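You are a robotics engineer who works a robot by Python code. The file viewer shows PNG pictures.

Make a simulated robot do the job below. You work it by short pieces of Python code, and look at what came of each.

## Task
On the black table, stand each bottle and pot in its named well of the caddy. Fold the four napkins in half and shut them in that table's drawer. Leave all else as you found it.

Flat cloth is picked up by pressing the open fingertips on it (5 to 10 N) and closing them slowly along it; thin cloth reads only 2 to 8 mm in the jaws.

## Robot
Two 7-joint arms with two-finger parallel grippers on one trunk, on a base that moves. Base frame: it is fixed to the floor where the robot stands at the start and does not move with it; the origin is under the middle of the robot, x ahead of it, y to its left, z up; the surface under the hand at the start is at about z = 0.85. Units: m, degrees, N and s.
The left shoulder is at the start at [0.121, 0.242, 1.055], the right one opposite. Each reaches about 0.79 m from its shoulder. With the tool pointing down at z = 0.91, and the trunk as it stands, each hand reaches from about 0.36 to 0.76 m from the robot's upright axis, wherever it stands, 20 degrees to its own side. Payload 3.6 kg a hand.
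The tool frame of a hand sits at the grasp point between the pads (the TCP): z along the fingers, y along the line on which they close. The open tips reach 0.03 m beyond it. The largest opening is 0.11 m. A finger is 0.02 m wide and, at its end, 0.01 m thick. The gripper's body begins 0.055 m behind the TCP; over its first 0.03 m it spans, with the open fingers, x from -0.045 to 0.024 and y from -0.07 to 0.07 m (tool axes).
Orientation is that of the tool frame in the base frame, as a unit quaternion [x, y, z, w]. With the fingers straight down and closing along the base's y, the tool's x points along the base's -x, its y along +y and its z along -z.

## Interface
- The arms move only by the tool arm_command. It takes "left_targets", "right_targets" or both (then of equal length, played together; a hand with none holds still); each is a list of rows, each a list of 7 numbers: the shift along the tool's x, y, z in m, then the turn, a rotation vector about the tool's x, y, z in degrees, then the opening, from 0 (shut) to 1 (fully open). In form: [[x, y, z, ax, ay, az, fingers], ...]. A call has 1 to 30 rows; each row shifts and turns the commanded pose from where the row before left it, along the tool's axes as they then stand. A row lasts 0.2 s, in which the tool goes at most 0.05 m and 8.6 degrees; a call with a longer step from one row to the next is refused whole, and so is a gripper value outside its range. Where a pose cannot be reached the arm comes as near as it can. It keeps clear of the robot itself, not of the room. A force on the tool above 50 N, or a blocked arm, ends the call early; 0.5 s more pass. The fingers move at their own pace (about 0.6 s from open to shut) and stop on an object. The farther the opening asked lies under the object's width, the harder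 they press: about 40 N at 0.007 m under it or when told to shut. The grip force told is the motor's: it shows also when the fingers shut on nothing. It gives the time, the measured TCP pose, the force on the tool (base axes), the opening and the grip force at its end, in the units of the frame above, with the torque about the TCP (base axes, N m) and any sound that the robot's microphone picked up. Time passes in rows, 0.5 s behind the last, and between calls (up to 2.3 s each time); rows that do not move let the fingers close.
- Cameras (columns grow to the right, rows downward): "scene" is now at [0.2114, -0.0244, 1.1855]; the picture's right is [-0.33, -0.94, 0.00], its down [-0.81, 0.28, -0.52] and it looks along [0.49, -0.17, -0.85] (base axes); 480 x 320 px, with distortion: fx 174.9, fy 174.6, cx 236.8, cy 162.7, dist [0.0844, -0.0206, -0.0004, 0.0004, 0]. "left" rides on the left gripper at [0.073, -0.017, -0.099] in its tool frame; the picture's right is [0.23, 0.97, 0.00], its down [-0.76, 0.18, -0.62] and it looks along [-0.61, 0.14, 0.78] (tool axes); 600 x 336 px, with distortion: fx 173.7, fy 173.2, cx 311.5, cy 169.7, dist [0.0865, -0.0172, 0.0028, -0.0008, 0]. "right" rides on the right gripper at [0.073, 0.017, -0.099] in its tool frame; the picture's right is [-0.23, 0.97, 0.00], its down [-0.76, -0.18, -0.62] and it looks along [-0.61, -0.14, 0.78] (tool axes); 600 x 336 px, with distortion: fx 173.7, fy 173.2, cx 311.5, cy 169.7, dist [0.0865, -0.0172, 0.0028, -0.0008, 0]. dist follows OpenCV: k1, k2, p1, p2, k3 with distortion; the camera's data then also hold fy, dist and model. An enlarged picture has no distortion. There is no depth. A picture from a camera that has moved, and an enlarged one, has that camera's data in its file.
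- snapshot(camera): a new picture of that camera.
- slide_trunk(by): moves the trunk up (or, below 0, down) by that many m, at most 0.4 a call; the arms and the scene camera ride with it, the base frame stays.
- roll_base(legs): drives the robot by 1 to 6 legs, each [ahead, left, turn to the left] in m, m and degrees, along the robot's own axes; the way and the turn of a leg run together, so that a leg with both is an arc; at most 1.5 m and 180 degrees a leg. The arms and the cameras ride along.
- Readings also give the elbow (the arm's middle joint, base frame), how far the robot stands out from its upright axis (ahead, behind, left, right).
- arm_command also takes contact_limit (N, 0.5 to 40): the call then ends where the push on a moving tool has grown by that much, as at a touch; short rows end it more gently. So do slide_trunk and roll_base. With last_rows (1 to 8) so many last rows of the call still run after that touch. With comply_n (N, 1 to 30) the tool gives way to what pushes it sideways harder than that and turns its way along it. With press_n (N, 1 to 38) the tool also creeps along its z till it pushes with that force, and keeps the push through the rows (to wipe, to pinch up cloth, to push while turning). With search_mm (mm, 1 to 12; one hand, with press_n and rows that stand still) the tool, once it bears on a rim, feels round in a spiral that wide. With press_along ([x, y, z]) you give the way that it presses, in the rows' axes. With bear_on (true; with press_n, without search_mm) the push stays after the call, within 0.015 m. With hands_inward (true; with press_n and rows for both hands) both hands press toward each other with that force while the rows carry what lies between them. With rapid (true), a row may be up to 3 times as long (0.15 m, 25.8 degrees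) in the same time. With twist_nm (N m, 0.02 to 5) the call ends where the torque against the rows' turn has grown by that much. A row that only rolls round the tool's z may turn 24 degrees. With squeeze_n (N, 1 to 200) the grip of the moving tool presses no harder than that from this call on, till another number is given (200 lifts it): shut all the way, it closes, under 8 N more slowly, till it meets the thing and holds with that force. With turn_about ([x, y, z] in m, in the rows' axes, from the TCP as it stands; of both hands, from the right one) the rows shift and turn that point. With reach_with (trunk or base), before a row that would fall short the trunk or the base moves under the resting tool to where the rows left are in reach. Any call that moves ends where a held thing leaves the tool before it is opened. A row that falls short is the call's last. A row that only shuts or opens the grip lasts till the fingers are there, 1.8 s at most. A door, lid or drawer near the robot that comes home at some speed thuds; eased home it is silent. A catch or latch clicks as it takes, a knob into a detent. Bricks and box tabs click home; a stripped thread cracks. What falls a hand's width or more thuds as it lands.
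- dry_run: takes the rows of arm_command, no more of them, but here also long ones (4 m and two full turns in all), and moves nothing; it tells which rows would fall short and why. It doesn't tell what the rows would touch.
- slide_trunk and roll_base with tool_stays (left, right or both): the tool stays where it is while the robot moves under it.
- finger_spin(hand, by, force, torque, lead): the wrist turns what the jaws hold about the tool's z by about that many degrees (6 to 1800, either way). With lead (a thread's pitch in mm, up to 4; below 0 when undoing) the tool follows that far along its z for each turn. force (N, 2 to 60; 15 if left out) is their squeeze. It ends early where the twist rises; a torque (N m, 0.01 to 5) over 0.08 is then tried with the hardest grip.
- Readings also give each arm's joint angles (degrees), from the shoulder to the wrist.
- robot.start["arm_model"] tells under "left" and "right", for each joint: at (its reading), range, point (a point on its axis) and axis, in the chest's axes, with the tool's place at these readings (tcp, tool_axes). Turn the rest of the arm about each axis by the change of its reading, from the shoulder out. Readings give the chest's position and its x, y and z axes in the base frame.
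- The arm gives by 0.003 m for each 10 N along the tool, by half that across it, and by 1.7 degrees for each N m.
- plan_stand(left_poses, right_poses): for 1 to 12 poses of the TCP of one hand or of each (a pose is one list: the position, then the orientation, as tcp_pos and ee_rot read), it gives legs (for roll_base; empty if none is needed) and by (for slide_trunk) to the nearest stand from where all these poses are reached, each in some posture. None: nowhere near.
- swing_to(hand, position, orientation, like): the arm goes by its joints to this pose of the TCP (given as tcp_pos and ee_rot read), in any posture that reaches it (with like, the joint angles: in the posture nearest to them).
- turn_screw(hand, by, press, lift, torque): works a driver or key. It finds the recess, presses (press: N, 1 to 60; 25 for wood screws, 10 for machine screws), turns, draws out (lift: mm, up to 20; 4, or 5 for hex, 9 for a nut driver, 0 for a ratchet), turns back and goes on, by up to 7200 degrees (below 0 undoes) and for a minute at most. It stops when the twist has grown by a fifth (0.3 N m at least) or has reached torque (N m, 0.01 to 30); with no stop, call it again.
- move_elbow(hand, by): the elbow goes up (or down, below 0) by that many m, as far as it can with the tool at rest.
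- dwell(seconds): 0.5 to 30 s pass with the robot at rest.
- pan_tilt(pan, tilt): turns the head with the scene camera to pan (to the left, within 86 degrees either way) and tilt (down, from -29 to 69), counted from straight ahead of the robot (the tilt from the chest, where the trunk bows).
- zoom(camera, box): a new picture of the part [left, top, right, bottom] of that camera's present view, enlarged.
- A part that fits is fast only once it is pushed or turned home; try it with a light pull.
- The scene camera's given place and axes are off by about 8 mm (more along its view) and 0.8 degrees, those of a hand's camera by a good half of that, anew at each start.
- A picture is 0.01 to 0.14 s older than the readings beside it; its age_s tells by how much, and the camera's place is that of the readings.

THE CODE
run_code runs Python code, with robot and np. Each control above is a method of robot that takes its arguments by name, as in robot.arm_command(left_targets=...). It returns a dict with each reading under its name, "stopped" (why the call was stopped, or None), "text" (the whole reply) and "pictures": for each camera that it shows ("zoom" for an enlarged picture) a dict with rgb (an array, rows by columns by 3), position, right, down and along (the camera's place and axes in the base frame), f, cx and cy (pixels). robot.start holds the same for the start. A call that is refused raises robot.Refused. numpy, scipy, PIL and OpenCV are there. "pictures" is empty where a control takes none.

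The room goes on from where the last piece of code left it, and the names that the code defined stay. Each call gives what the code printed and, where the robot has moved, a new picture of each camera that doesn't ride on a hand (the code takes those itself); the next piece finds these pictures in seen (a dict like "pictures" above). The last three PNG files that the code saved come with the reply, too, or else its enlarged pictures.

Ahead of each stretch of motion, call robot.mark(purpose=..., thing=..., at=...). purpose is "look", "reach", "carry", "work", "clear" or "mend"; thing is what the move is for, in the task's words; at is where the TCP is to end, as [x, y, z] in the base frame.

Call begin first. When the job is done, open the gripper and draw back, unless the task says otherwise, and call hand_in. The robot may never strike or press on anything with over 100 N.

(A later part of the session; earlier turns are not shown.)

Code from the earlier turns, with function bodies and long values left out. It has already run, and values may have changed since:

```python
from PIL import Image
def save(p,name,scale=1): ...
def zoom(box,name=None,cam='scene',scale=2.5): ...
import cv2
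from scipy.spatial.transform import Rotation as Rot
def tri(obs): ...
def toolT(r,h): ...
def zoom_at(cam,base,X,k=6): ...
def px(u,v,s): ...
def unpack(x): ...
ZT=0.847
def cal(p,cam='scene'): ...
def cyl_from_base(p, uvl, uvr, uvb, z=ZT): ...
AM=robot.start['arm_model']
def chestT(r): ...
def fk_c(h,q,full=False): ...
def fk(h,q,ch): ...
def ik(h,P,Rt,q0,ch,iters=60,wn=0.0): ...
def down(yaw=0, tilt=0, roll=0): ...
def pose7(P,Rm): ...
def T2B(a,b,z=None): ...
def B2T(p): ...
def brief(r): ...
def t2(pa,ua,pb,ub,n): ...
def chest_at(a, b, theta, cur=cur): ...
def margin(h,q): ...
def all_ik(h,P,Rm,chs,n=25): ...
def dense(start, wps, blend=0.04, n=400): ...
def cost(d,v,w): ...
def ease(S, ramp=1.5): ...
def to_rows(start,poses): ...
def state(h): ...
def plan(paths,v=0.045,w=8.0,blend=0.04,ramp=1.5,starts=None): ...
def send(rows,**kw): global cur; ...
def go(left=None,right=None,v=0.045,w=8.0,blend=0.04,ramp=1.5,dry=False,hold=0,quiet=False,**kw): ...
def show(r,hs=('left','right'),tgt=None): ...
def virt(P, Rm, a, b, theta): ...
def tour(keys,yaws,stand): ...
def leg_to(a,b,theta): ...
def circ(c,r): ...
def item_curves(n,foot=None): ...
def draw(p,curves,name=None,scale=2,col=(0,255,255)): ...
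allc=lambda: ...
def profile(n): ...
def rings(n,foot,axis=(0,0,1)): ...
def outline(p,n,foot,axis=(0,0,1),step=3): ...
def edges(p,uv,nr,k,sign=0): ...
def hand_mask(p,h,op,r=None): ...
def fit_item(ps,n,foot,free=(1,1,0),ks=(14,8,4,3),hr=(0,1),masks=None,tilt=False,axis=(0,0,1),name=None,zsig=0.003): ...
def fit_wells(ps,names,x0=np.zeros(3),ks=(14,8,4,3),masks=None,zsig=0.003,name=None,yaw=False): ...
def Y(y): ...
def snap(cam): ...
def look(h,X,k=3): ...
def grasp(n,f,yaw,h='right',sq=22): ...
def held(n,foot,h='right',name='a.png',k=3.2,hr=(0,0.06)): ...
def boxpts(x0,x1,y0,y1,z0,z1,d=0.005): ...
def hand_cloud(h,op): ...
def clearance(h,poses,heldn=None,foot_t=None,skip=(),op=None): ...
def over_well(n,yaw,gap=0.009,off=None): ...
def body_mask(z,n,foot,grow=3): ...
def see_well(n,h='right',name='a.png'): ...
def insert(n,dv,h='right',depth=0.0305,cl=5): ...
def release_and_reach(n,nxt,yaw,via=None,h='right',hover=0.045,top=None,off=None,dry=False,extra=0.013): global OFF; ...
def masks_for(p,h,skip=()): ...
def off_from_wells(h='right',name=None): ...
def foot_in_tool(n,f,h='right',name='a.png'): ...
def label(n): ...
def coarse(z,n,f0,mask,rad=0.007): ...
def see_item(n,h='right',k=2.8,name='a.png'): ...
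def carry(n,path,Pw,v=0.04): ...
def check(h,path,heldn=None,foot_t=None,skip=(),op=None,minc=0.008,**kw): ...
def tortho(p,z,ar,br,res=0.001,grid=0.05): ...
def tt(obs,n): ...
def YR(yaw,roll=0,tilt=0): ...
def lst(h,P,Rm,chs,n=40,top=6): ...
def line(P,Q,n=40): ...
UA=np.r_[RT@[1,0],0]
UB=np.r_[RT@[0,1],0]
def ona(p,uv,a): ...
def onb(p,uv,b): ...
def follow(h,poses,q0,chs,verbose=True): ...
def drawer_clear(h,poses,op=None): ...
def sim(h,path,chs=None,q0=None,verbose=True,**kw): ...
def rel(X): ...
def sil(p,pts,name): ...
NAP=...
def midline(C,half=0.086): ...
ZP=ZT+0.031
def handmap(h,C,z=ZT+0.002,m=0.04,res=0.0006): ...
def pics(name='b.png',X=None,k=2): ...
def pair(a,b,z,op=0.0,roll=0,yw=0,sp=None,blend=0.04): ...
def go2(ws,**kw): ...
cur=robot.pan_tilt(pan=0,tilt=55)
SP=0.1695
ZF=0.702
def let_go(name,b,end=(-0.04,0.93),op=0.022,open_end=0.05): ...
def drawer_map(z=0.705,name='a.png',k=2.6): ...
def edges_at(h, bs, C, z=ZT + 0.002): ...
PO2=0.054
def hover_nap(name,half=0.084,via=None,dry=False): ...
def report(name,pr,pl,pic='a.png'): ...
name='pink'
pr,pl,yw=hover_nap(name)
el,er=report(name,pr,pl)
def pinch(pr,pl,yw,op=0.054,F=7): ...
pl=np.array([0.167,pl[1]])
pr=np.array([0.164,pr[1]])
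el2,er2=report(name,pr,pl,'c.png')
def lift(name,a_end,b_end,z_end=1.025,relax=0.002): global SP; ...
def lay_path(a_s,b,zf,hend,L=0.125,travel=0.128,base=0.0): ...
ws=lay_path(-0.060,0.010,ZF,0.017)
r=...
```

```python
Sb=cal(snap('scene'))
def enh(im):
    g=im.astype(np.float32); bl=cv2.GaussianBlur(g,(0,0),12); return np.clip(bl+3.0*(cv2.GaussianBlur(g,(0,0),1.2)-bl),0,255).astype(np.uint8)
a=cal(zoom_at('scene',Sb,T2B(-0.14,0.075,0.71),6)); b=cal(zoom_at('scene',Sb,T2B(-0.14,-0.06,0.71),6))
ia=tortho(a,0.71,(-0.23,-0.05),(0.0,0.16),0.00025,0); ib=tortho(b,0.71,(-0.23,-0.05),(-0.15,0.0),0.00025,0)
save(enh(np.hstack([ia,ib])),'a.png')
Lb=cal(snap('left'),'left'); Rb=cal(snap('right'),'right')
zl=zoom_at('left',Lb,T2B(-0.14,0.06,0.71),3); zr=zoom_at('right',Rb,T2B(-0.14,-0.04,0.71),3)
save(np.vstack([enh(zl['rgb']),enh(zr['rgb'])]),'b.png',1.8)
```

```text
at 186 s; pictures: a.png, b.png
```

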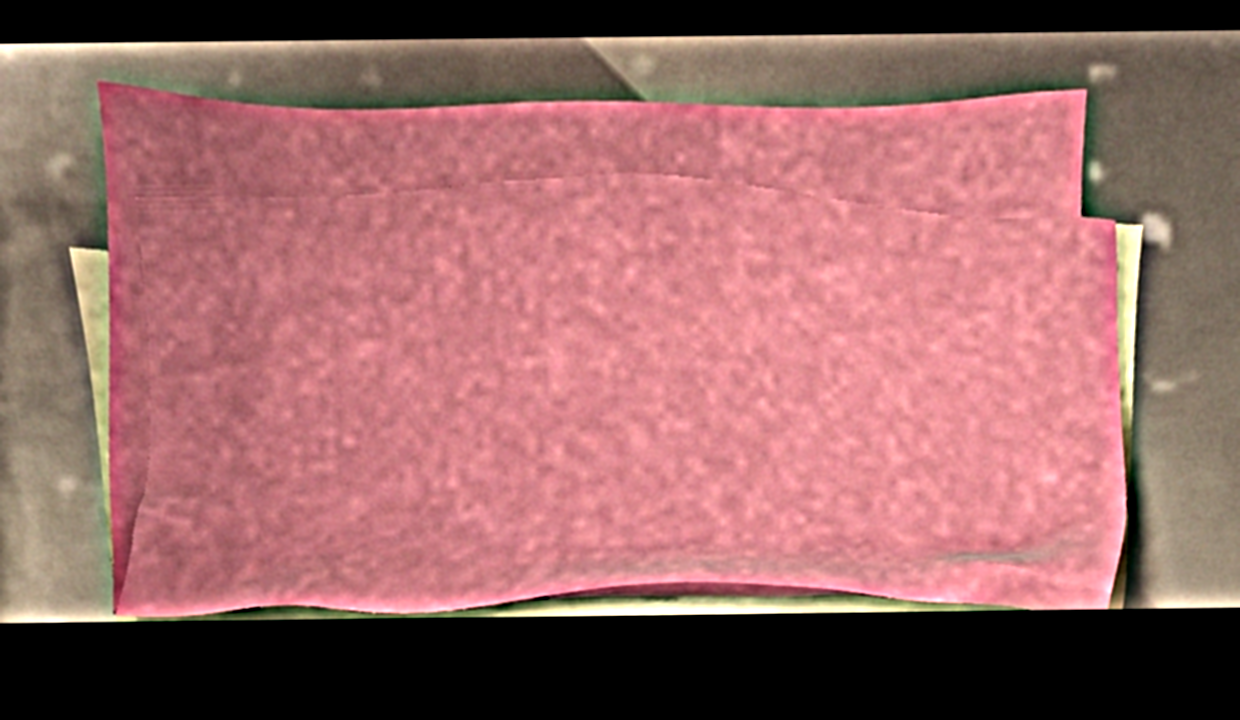

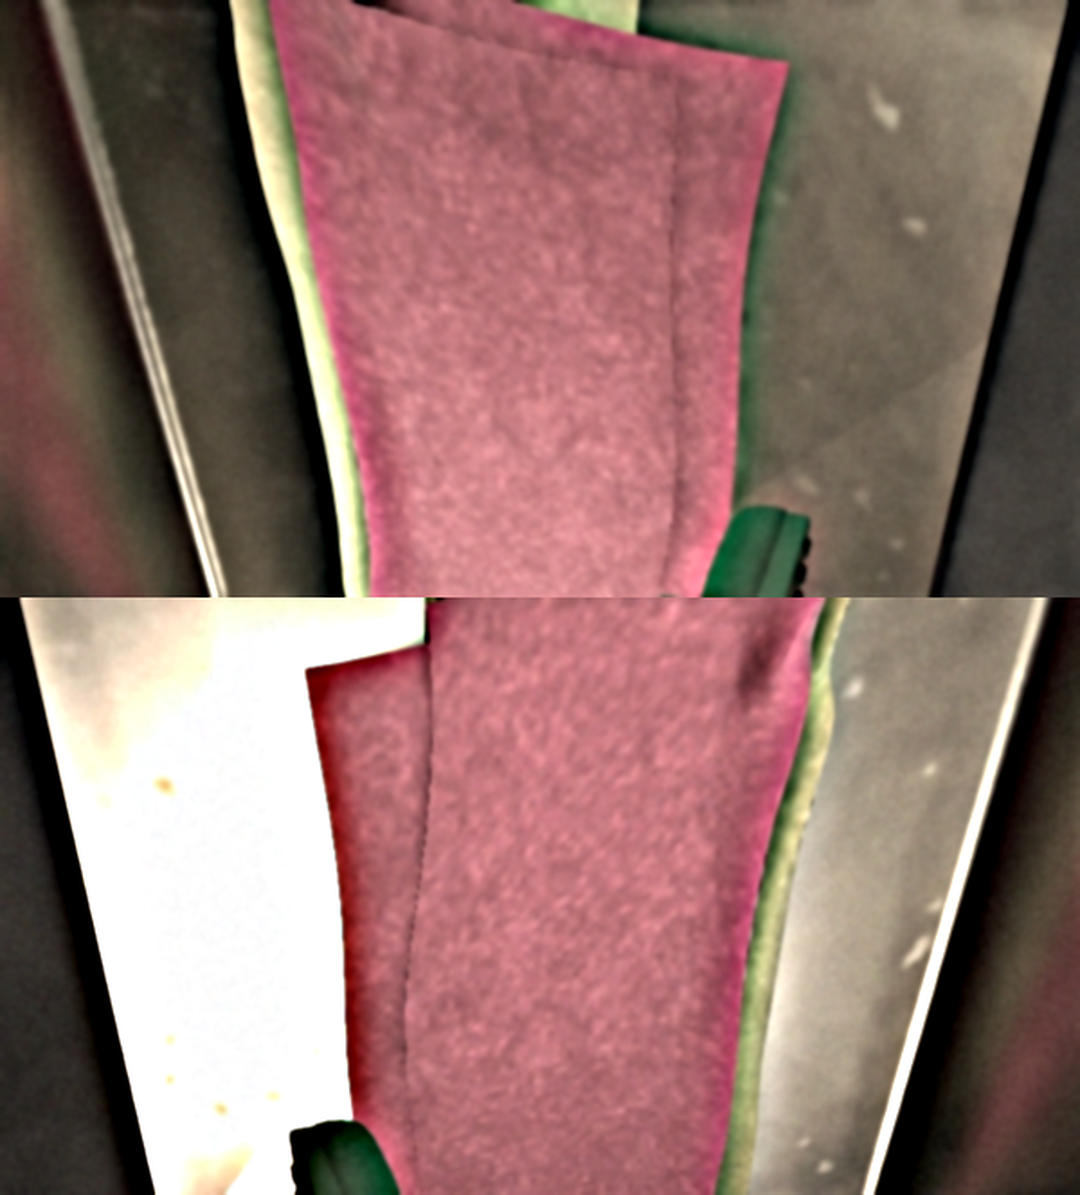

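```python
name='orange'
robot.mark(purpose='reach', thing='orange napkin', at=list(map(float,T2B(0.164,-0.37,ZP))))
leg=leg_to(-0.52,-0.283,0); print(leg)
cur=robot.roll_base(legs=[leg]); print(cur['stopped'],B2T(cur['robot x, y, heading']),cur['robot x, y, heading'])
pr,pl,yw=hover_nap(name); print(pr,pl,yw)
el,er=report(name,pr,pl)
```

```text
[0.00778418284679571, -0.29189870796350165, -0.20000000000000018]
None [-0.5188 -0.2876] [-0.1557, -0.3145, -8.0]
10 rows: every row is in reach
t 191.0 stopped None chest [-0.0498, -0.3286, 1.0496]
  left [ 0.5341 -0.321   0.9064] tab [ 0.1655 -0.2004] err mm [0.1 1.1 0.4] deg [ 0.24 -0.1  -0.07] F [0.0, 0.3, -0.4] T [-0.05, 0.0, 0.0] op 0.0527 0.0 q [ 110.    4.  -82.   41.  126. -120.  -12.]
  right [ 0.5108 -0.4868  0.9071] tab [ 0.1649 -0.3678] err mm [0.1 1.6 1.1] deg [-0.25 -0.06  0.1 ] F [-0.1, 0.2, -0.2] T [-0.02, 0.0, 0.01] op 0.0525 0.1 q [ 110.    3.  -81.   41.  126. -121.  -11.]
  >> left joints allow a turn about the tool's z of: [170.0, -200.0]
  >> right joints allow a turn about the tool's z of: [200.0, -170.0]
[ 0.1651 -0.3694] [ 0.1655 -0.2015] -0.16191739560389026
left hand a 0.1655 near [0.0283 0.0307 0.0326 0.0341] far [0.2806 0.2805 0.2809 0.2818] mid [0.1545 0.1556 0.1568 0.158 ] len [0.2523 0.2498 0.2483 0.2476]
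right hand a 0.1649 near [0.03   0.0321 0.034  0.0353] far [0.2801 0.2793 0.2794 0.2805] mid [0.155  0.1557 0.1567 0.1579] len [0.2501 0.2472 0.2454 0.2452]
at 191 s; pictures: scene, a.png
```

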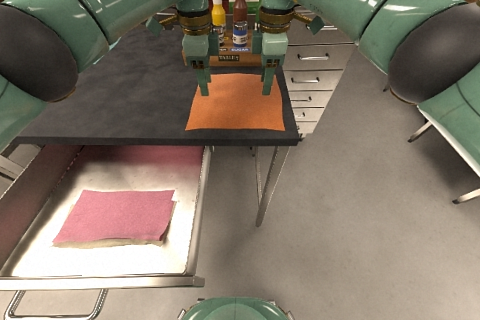

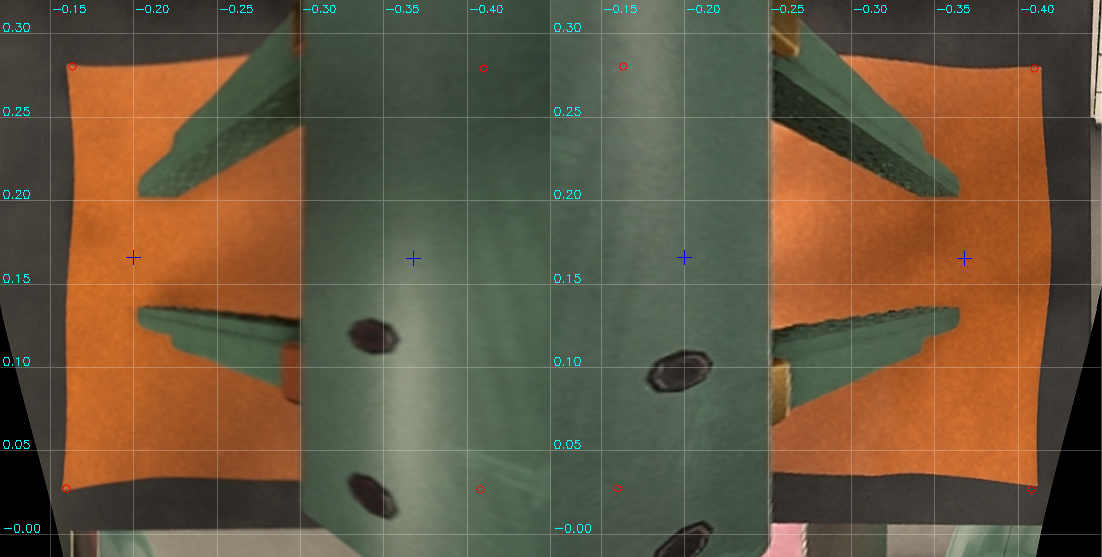

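```python
pl=np.array([0.166,-0.200]); pr=np.array([0.1665,-0.372])
robot.mark(purpose='work', thing='orange napkin', at=list(map(float,T2B(*pr,ZP))))
r=pinch(pr,pl,yw)
el2,er2=report(name,pr,pl,'c.png'); print('moved left',(el2-el).mean(0),'right',(er2-er).mean(0))
save(zoom_at('scene',cal(snap('scene')),T2B(0.153,-0.285,0.87),3.2),'a.png',2.5)
```

```text
t 196.7 stopped None chest [-0.0512, -0.3284, 1.05]
  left [ 0.5333 -0.3211  0.8819] tab [ 0.1647 -0.2006]  F [-5.0, 0.9, 8.8] T [0.11, 0.06, 0.04] op 0.0017 40.2 q [ 107.    5.  -82.   42.  123. -117.  -14.]
  right [ 0.5112 -0.4913  0.8794] tab [ 0.166  -0.3722]  F [2.2, 1.4, 4.8] T [0.0, 0.01, 0.06] op 0.0021 39.9 q [ 106.    4.  -80.   42.  122. -117.  -13.]
  >> left joints allow a turn about the tool's z of: [160.0, -200.0]
  >> right joints allow a turn about the tool's z of: [200.0, -160.0]
left hand a 0.1647 near [0.0471 0.0501 0.0521 0.054 ] far [0.2719 0.2695 0.2686 0.2681] mid [0.1595 0.1598 0.1604 0.161 ] len [0.2248 0.2194 0.2165 0.2141]
right hand a 0.166 near [0.0549 0.0564 0.0578 0.0587] far [0.2506 0.2514 0.2535 0.2567] mid [0.1527 0.1539 0.1556 0.1577] len [0.1957 0.1949 0.1957 0.1979]
moved left [ 0.0194 -0.0114] right [ 0.0241 -0.0268]
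at 197 s; pictures: scene, c.png, a.png
```

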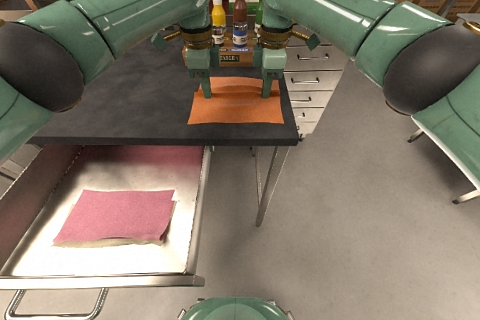

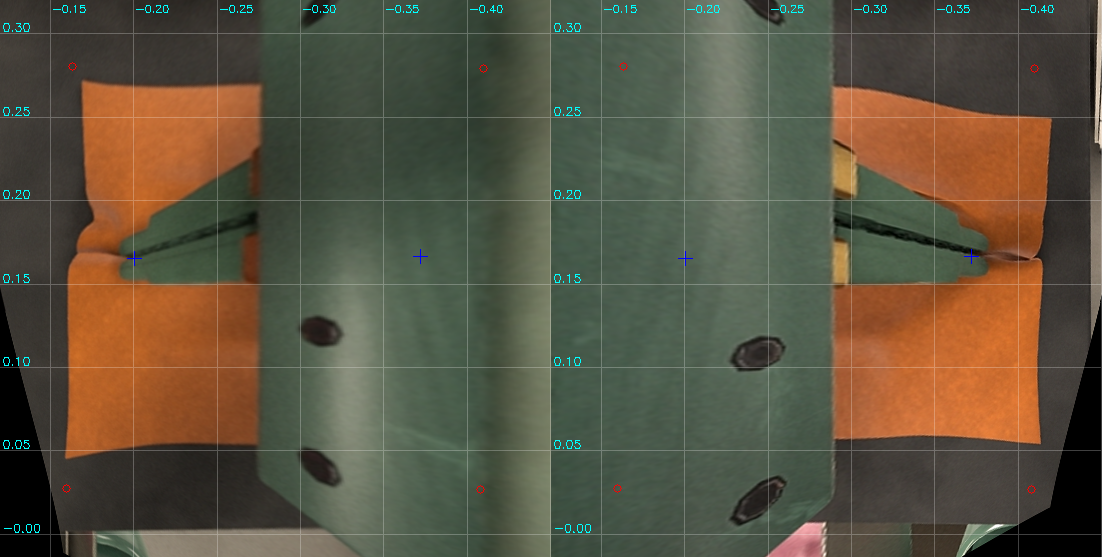

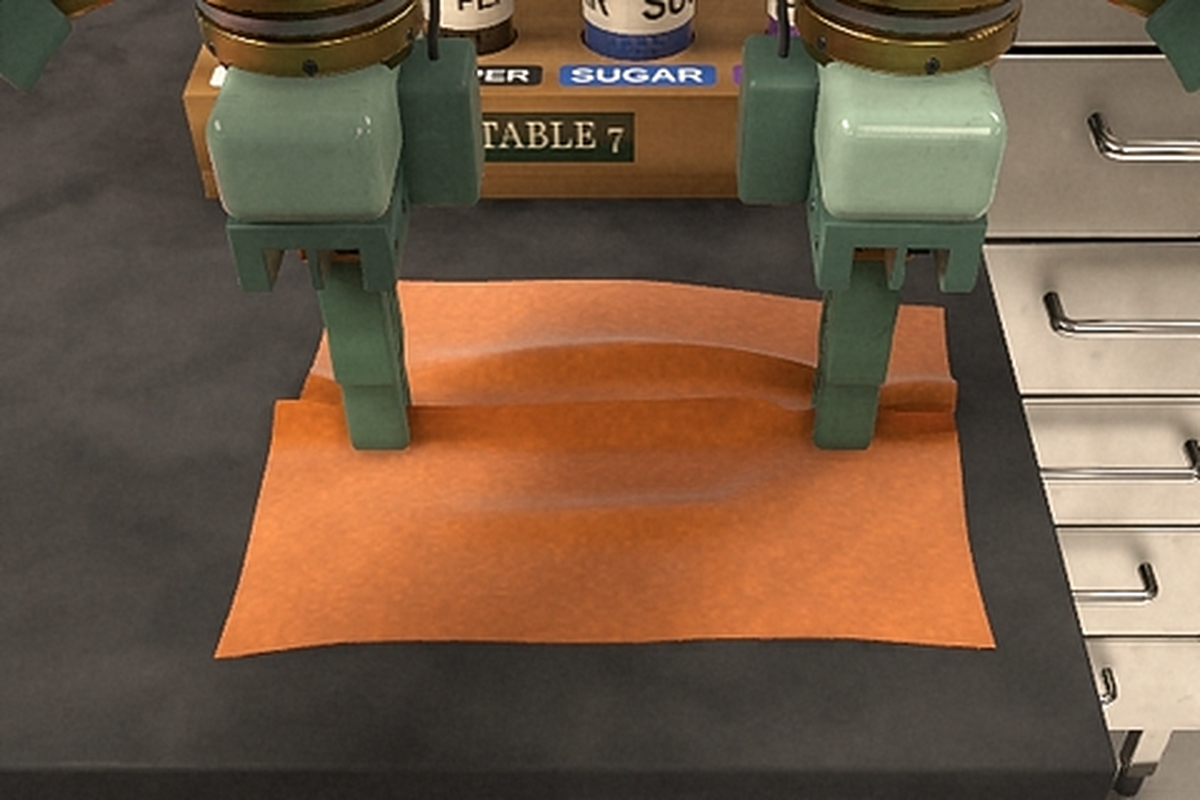

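```python
bx=B2T(cur['robot x, y, heading'])
r=lift('orange',-0.05,bx[1])
pics(X=T2B(-0.05,bx[1],0.94),k=2.4)
```

```text
t 201.0 stopped None chest [-0.0496, -0.3288, 1.0498]
  left [ 0.3213 -0.2941  1.0203] tab [-0.049  -0.2026] err mm [ 1.  -0.4 -4.7] deg [0.01 0.16 0.26] F [0.0, 0.5, -0.4] T [-0.08, 0.0, 0.0] op 0.0017 40.1 q [ 130.   27.  -86.  105.  155. -122.   32.]
  right [ 0.2993 -0.462   1.0227] tab [-0.048 -0.372] err mm [ 2.  -0.3 -2.3] deg [ 0.03  0.48 -0.39] F [0.4, 0.0, -0.3] T [-0.01, 0.04, 0.01] op 0.0021 40.1 q [ 129.   27.  -85.  104.  156. -123.   33.]
  >> left joints allow a turn about the tool's z of: [220.0, -170.0]
  >> right joints allow a turn about the tool's z of: [170.0, -220.0]
at 202 s; pictures: scene, b.png, a.png
```

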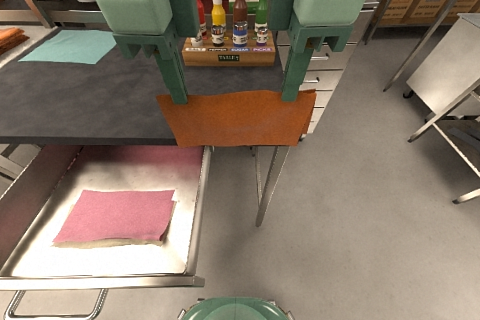

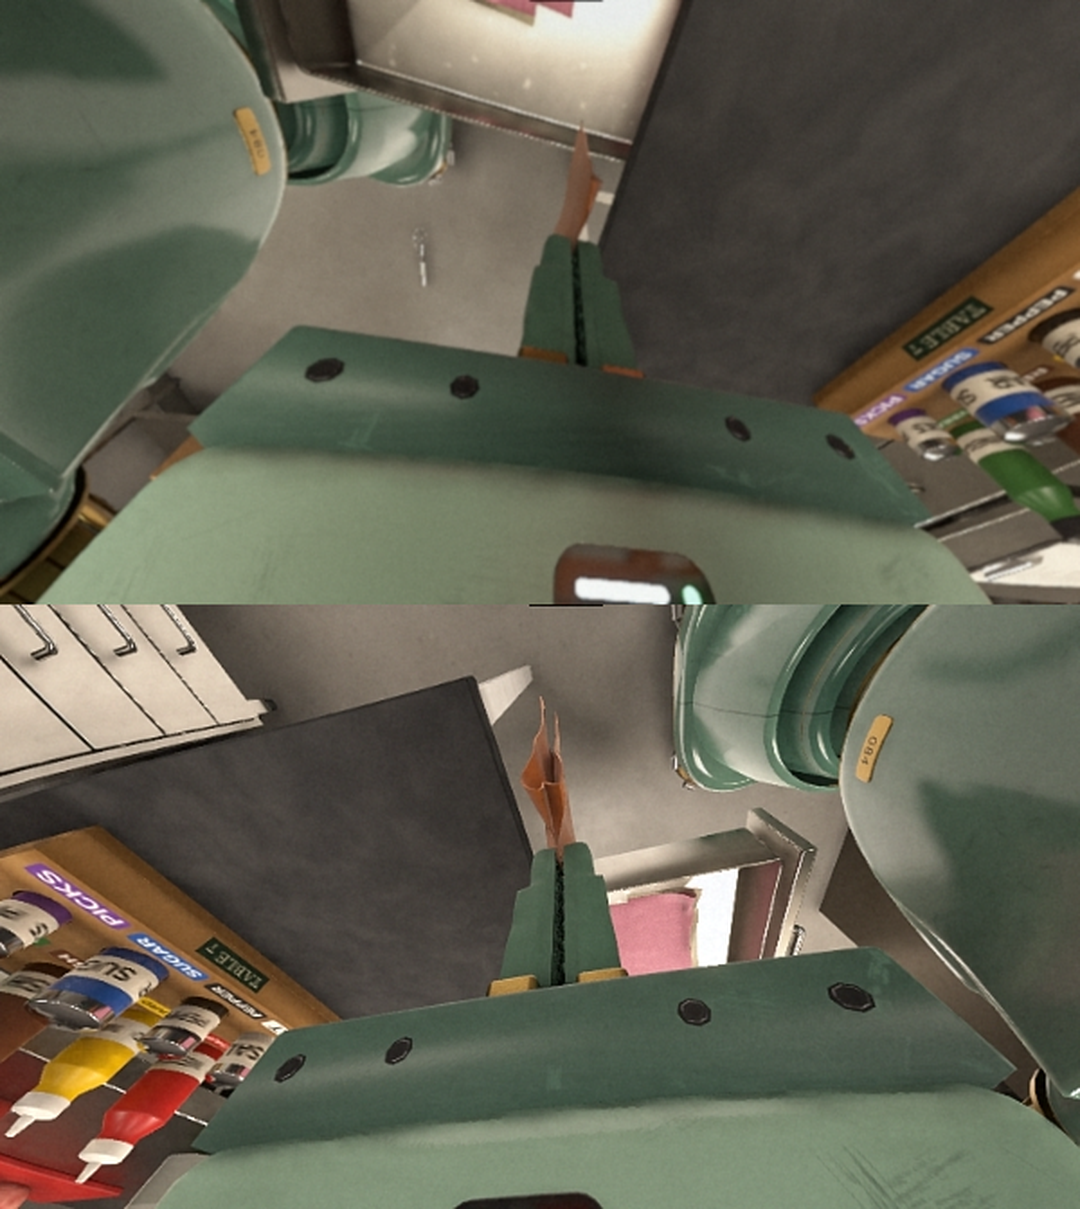

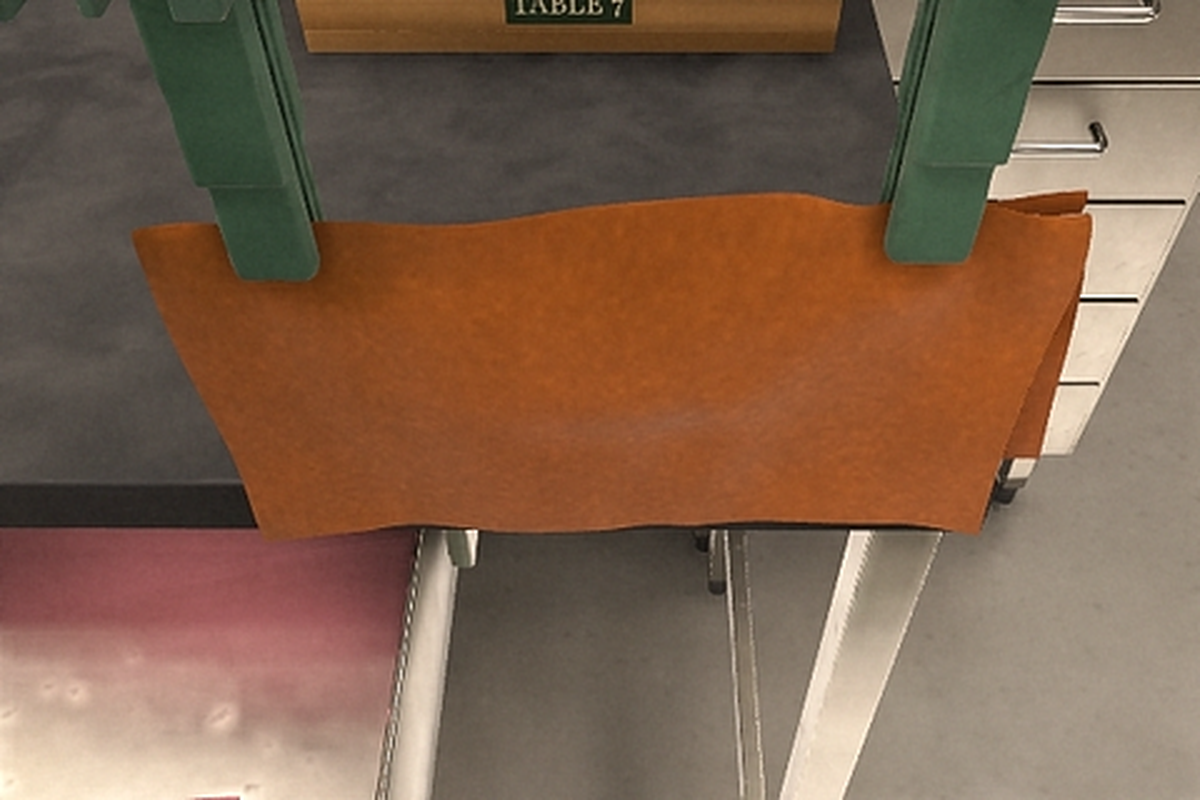

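```python
Sb=cal(snap('scene')); Zs=cal(zoom_at('scene',Sb,T2B(-0.05,bx[1],0.94),2.4))
Lb=cal(snap('left'),'left'); Rb=cal(snap('right'),'right')
for o in ([(Zs,*px(980,534,2.5)),(Rb,*px(556,713-605,1.8))],[(Zs,*px(1038,457,2.5)),(Rb,*px(541,697-605,1.8))],[(Zs,*px(264,540,2.5)),(Lb,*px(582,122,1.8))],[(Zs,*px(1091,216,2.5)),(Rb,*px(557,783-605,1.8))],[(Zs,*px(1087,191,2.5)),(Rb,*px(525,783-605,1.8))]):
    X,e=tri(o); print(B2T(X),X[2],np.round(e,4))
zl=zoom_at('left',Lb,np.array(cur['left_tcp_pos'])+[0,0,-0.05]+0.035*UB,3.5); zr=zoom_at('right',Rb,np.array(cur['right_tcp_pos'])+[0,0,-0.05]-0.035*UB,3.5)
save(np.vstack([zl['rgb'],zr['rgb']]),'b.png',1.8)
```

```text
[-0.0536 -0.4156] 0.8799958135898288 [0.0007 0.0007]
[-0.0482 -0.427 ] 0.9115511032093919 [0.0013 0.0013]
[-0.047  -0.1648] 0.867763945747331 [0.0004 0.0004]
[-0.0529 -0.4096] 1.0021431801054654 [0.0004 0.0004]
[-0.0418 -0.4117] 1.0015858090558827 [0.0007 0.0007]
at 202 s; pictures: b.png
```

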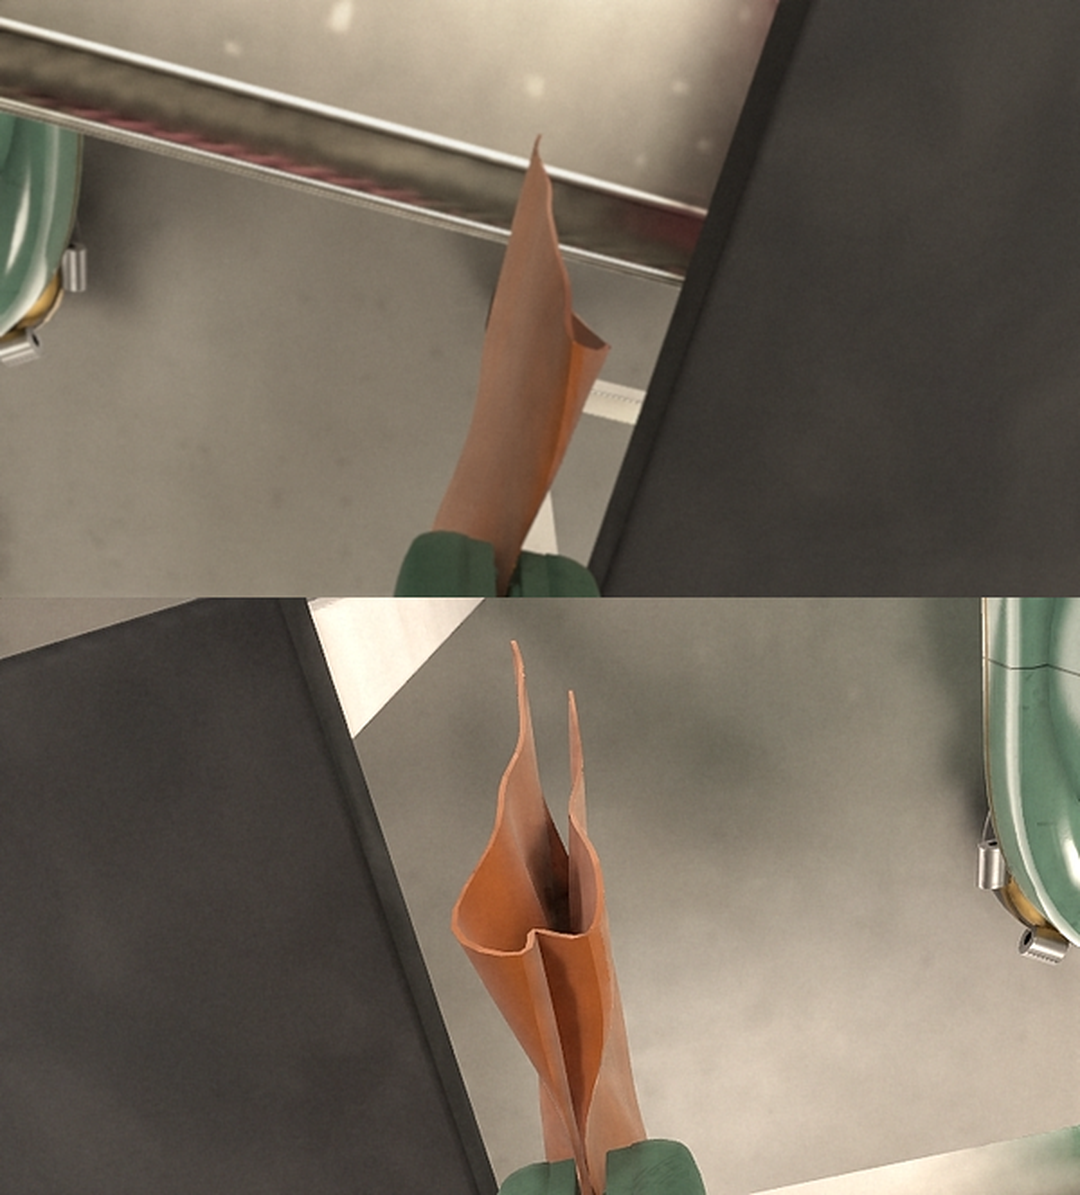

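```python
robot.mark(purpose='carry', thing='orange napkin', at=list(map(float,T2B(-0.18,-0.075,0.755))))
leg=leg_to(-0.531,0.010,0); print(leg)
cur=robot.roll_base(legs=[leg]); print(cur['stopped'],B2T(cur['robot x, y, heading']),cur['robot x, y, heading']); show(cur)
ws=lay_path(-0.060,0.010,ZF,0.022,L=0.12,travel=0.122,base=0.004)
if not cur['stopped']:
    r=go2(ws,v=0.02,ramp=2.5)
    pics()
```

```text
[-0.012790846100564515, 0.29713453184400224, 0.20000000000000018]
None [-0.5322  0.0123] [-0.1283, -0.0156, -7.5]
t 203.9 stopped None chest [-0.023, -0.0291, 1.0499]
  left [0.3486 0.0071 1.0207] tab [-0.0628  0.0995]  F [-0.2, -0.1, -0.6] T [0.0, -0.04, 0.0] op 0.0017 39.9 q [ 130.   27.  -86.  104.  155. -122.   32.]
  right [ 0.3268 -0.1611  1.0227] tab [-0.0616 -0.0701]  F [-0.2, -0.2, -0.3] T [0.03, -0.02, 0.02] op 0.0021 39.9 q [ 129.   27.  -85.  104.  156. -123.   33.]
t 208.7 stopped None chest [-0.0233, -0.0284, 1.0506]
  left [0.2306 0.0193 0.7536] tab [-0.1813  0.0956] err mm [ 0.7  0.7 -0.4] deg [0.09 0.08 0.1 ] F [0.3, -0.1, -0.2] T [-0.01, 0.01, 0.0] op 0.0017 40.2 q [  92.   28.  -99.  132.  103. -106.   49.]
  right [ 0.2074 -0.1483  0.754 ] tab [-0.1816 -0.0736] err mm [0.6 1.1 0. ] deg [0.17 0.15 0.26] F [0.5, 0.2, -0.3] T [-0.02, 0.08, 0.02] op 0.0021 39.9 q [  91.   30.  -97.  134.  103. -107.   48.]
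  >> left joints allow a turn about the tool's z of: [230.0, -120.0]
  >> right joints allow a turn about the tool's z of: [120.0, -230.0]
at 209 s; pictures: scene, b.png
```

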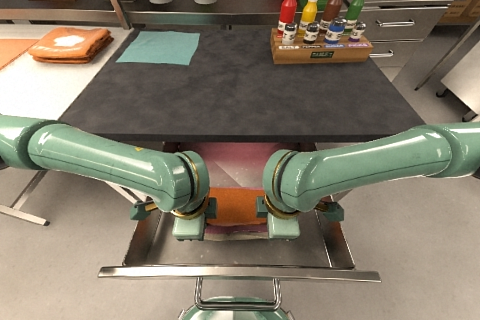

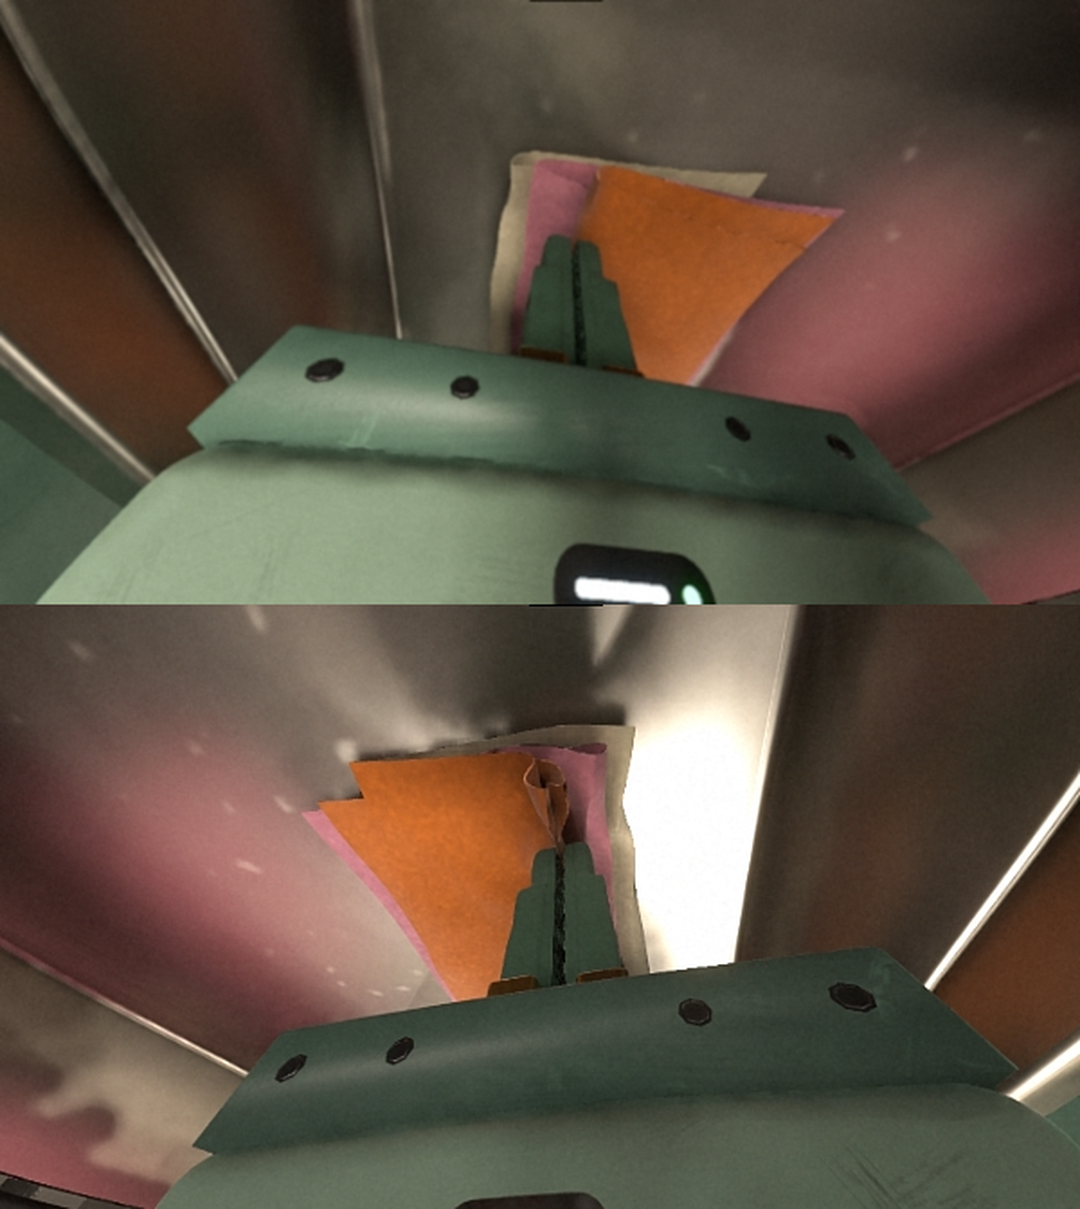

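```python
r=let_go('orange',0.010,end=(0.0,0.95),open_end=PO2)
Z=drawer_map(0.714,'a.png')
im=np.array(Image.open('a.png')); save(enh(im),'a.png')
pr,pl,yw=midline(NAP['teal'],0.084); print(pr,pl,yw)
for a,b,th in [(-0.235,0.44,0),(-0.235,0.44,-5),(-0.235,0.43,-7),(-0.24,0.44,-8),(-0.225,0.43,-5)]:
    chs=chest_at(a,b,th); o=[]
    for h,p,R_ in(('left',pl,YR(-90+yw)),('right',pr,YR(90+yw))):
        sh=chs[0]+chs[1]@np.array(AM[h]['point'][1]); o.append(round(float(np.linalg.norm(T2B(*p,ZP+0.19)-sh)),3))
    print((a,b,th),o)
Sb=cal(snap('scene'))
```

```text
t 212.2 stopped None chest [-0.0231, -0.0286, 1.05]
  left [ 0.4093 -0.0059  0.9507] tab [-0.0009  0.0949] err mm [-0.9  0.2  0.7] deg [-0.17 -0.15 -0.07] F [-0.3, 0.6, -0.5] T [-0.09, -0.04, 0.0] op 0.0527 0.1 q [ 117.   24.  -85.   95.  141. -121.   24.]
  right [ 0.3876 -0.1738  0.9495] tab [ 0.0004 -0.0744] err mm [ 0.5  0.3 -0.5] deg [-0.32  0.02 -0.07] F [0.1, 0.0, -0.1] T [0.01, 0.03, 0.01] op 0.055 0.0 q [ 116.   25.  -84.   96.  142. -123.   25.]
  >> left joints allow a turn about the tool's z of: [220.0, -190.0]
  >> right joints allow a turn about the tool's z of: [190.0, -220.0]
[0.4489 0.222 ] [0.4518 0.39  ] -0.9778450619326069
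(-0.235, 0.44, 0) [0.69, 0.623]
(-0.235, 0.44, -5) [0.668, 0.644]
(-0.235, 0.43, -7) [0.655, 0.653]
(-0.24, 0.44, -8) [0.659, 0.662]
(-0.225, 0.43, -5) [0.655, 0.635]
at 212 s; pictures: scene, a.png
```

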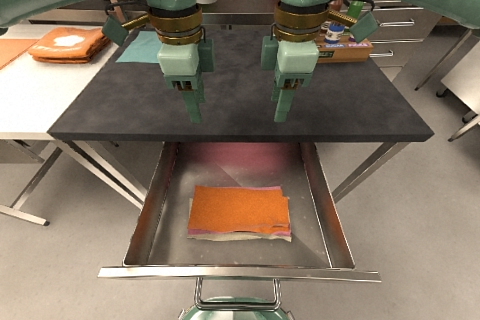

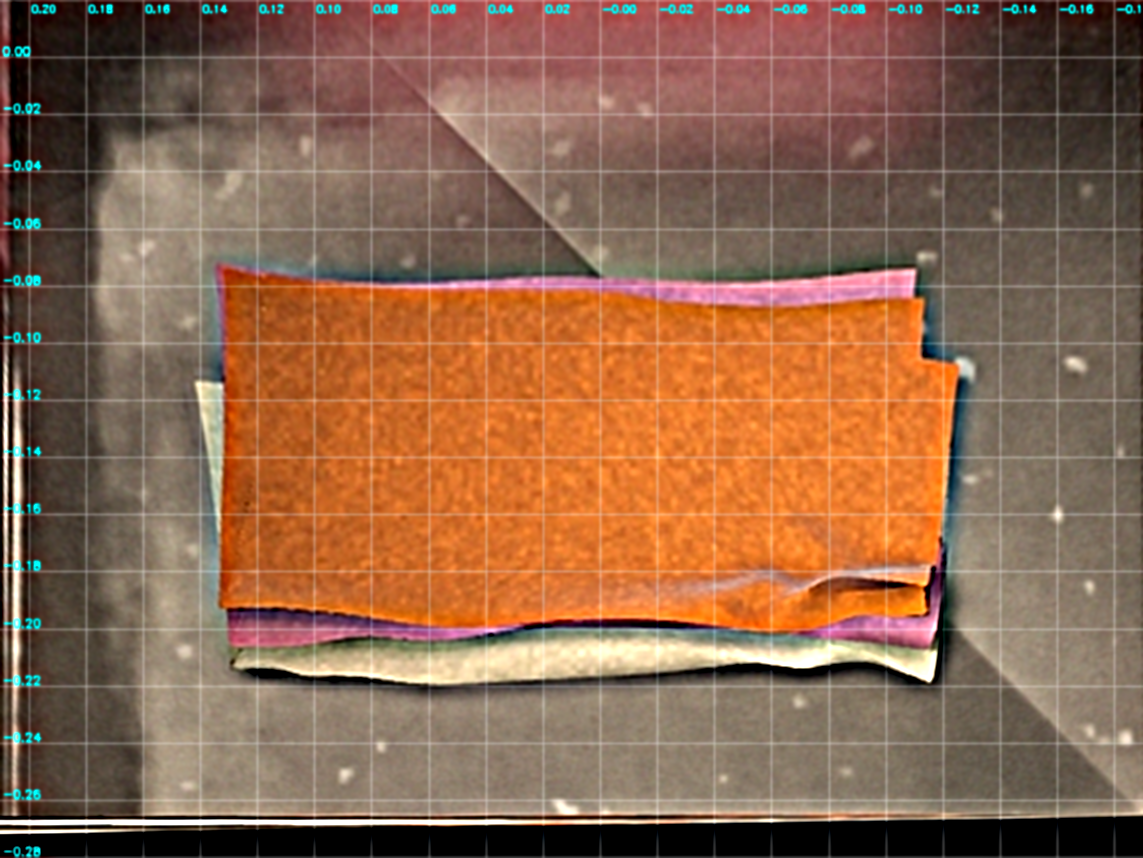

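```python
def vtour(stand,tiltL=0,tiltR=0,half=0.084,da=0.0):
    pr,pl,yw=midline(NAP['teal'],half); rows={}
    for h,p,R_ in(('left',pl,YR(-90+yw,0,tiltL)),('right',pr,YR(90+yw,0,tiltR))):
        tip=T2B(p[0]+da,p[1],ZT); P=tip-0.031*R_[:,2]
        ps=[virt(P+dd,R_,*stand)+(0.5,) for dd in (np.array([0,0,0.06])-0.05*UA,np.array([0,0,0.028]),np.array([0,0,-0.003]),np.array([0,0,0.085])-0.006*UA,np.array([0,0,0.145])-0.04*UA)]
        rows[h+'_targets']=to_rows(state(h),ps)
    print(stand,tiltL,tiltR,robot.dry_run(**rows)['text'])
for a,b,th in [(-0.235,0.44,0),(-0.235,0.44,-5),(-0.235,0.43,-7),(-0.24,0.44,-8),(-0.225,0.43,-5),(-0.23,0.44,-3)]:
    chs=chest_at(a,b,th,cur); o=[]
    for h,p,R_ in(('left',pl,YR(-90+yw)),('right',pr,YR(90+yw))):
        sh=chs[0]+chs[1]@np.array(AM[h]['point'][1]); o.append(round(float(np.linalg.norm(T2B(*p,ZP+0.19)-sh)),3))
    print((a,b,th),o); vtour((a,b,th))
vtour((-0.235,0.44,-2),15,0); vtour((-0.24,0.44,0),25,0)
Zl=cal(zoom([0,130,180,250],'a.png'))
```

```text
(-0.235, 0.44, 0) [0.634, 0.561]
(-0.235, 0.44, 0) 0 0 left hand would fall short: row 2, 3, 4, 5 (row 2: joint 2 at its end (1 is at the shoulder); short by 0.047 m and 0.0 degrees; no clear posture reaches the last pose from here; it does with the base 0.071 m ahead and -0.071 to the left; it does with the tool turned by [-24.0, -18.0, 0.0] degrees about the base axes; with reach_with the robot looks for a place from which the rows are in reach)
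(-0.235, 0.44, -5) [0.61, 0.583]
(-0.235, 0.44, -5) 0 0 left hand would fall short: row 2, 3, 4 (row 2: the arm is stretched; short by 0.011 m and 0.0 degrees; another posture of the arm reaches the last pose; with reach_with the robot looks for a place from which the rows are in reach)
(-0.235, 0.43, -7) [0.596, 0.593]
(-0.235, 0.43, -7) 0 0 every row is in reach
(-0.24, 0.44, -8) [0.6, 0.602]
(-0.24, 0.44, -8) 0 0 every row is in reach
(-0.225, 0.43, -5) [0.597, 0.574]
(-0.225, 0.43, -5) 0 0 every row is in reach
(-0.23, 0.44, -3) [0.615, 0.569]
(-0.23, 0.44, -3) 0 0 left hand would fall short: row 2, 3, 4, 5 (row 2: joint 2 at its end (1 is at the shoulder); short by 0.019 m and 0.0 degrees; another posture of the arm reaches the last pose; with reach_with the robot looks for a place from which the rows are in reach)
(-0.235, 0.44, -2) 15 0 every row is in reach
(-0.24, 0.44, 0) 25 0 every row is in reach
at 212 s; pictures: scene, a.png
```

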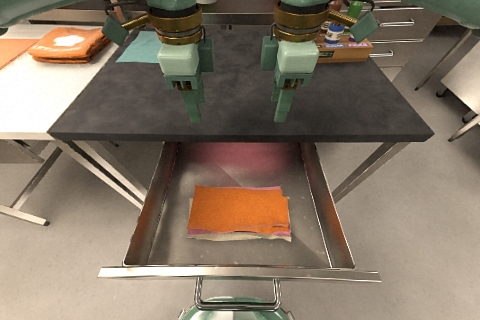

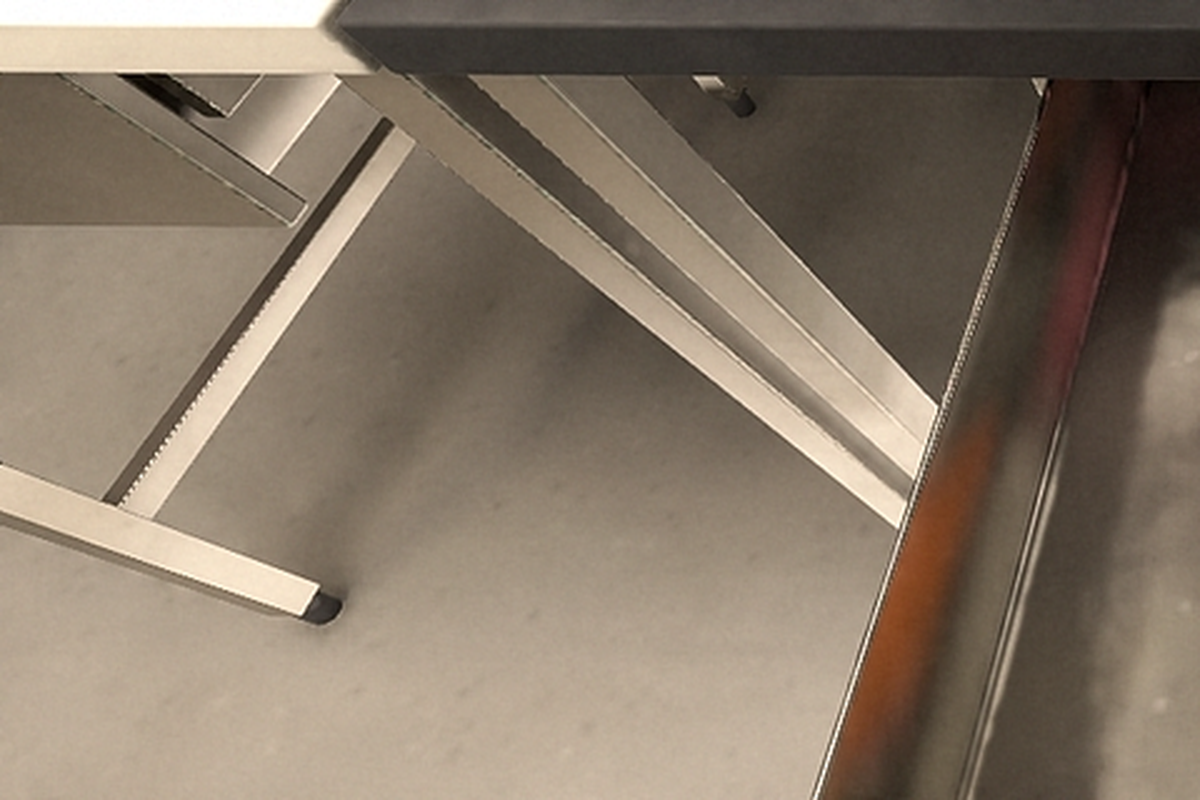

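```python
Lb=cal(snap('left'),'left'); Rb=cal(snap('right'),'right'); x0,y0,h0=cur['robot x, y, heading']
Rz0=Rot.from_euler('z',h0,degrees=True).as_matrix()
def ring(z,xf,w,r,xb=-0.1):
    pts=[]
    for sg in (1,-1):
        for t_ in np.linspace(0,np.pi/2,10): pts.append([xf-r+r*np.cos(t_),sg*(w-r+r*np.sin(t_)),z])
        for x in np.linspace(xf-r,xb,8): pts.append([x,sg*w,z])
    for y in np.linspace(-(w-r),w-r,8): pts.append([xf,y,z])
    return np.array(pts)@Rz0.T+[x0,y0,0]
cs=[ring(0.74,0.158,0.15,0.07),ring(0.81,0.18,0.15,0.07)]
Image.fromarray(np.vstack([draw(Lb,cs,None,2),draw(Rb,cs,None,2)])).save('a.png')
def vposes(stand,seq):
    pr,pl,yw=midline(NAP['teal'],0.084); rows={}
    for h,p,R_ in(('left',pl,YR(-90+yw)),('right',pr,YR(90+yw))):
        rows[h+'_targets']=to_rows(state(h),[virt(T2B(p[0]+da,p[1],ZP+dz),R_,*stand)+(0.5,) for da,dz in seq])
    print(stand,robot.dry_run(**rows)['text'])
for stand in [(-0.27,0.45,-6),(-0.27,0.47,-7),(-0.28,0.47,-8),(-0.26,0.48,-8)]:
    vposes(stand,[(-0.12,0.05),(-0.088,0.02),(-0.088,-0.002),(-0.2,0),(-0.2,0.025),(-0.112,0.025),(-0.112,-0.003),(-0.118,0.085),(-0.15,0.145),(-0.25,0.145)])
```

```text
(-0.27, 0.45, -6) every row is in reach
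(-0.27, 0.47, -7) every row is in reach
(-0.28, 0.47, -8) every row is in reach
(-0.26, 0.48, -8) every row is in reach
at 212 s; pictures: scene, a.png
```

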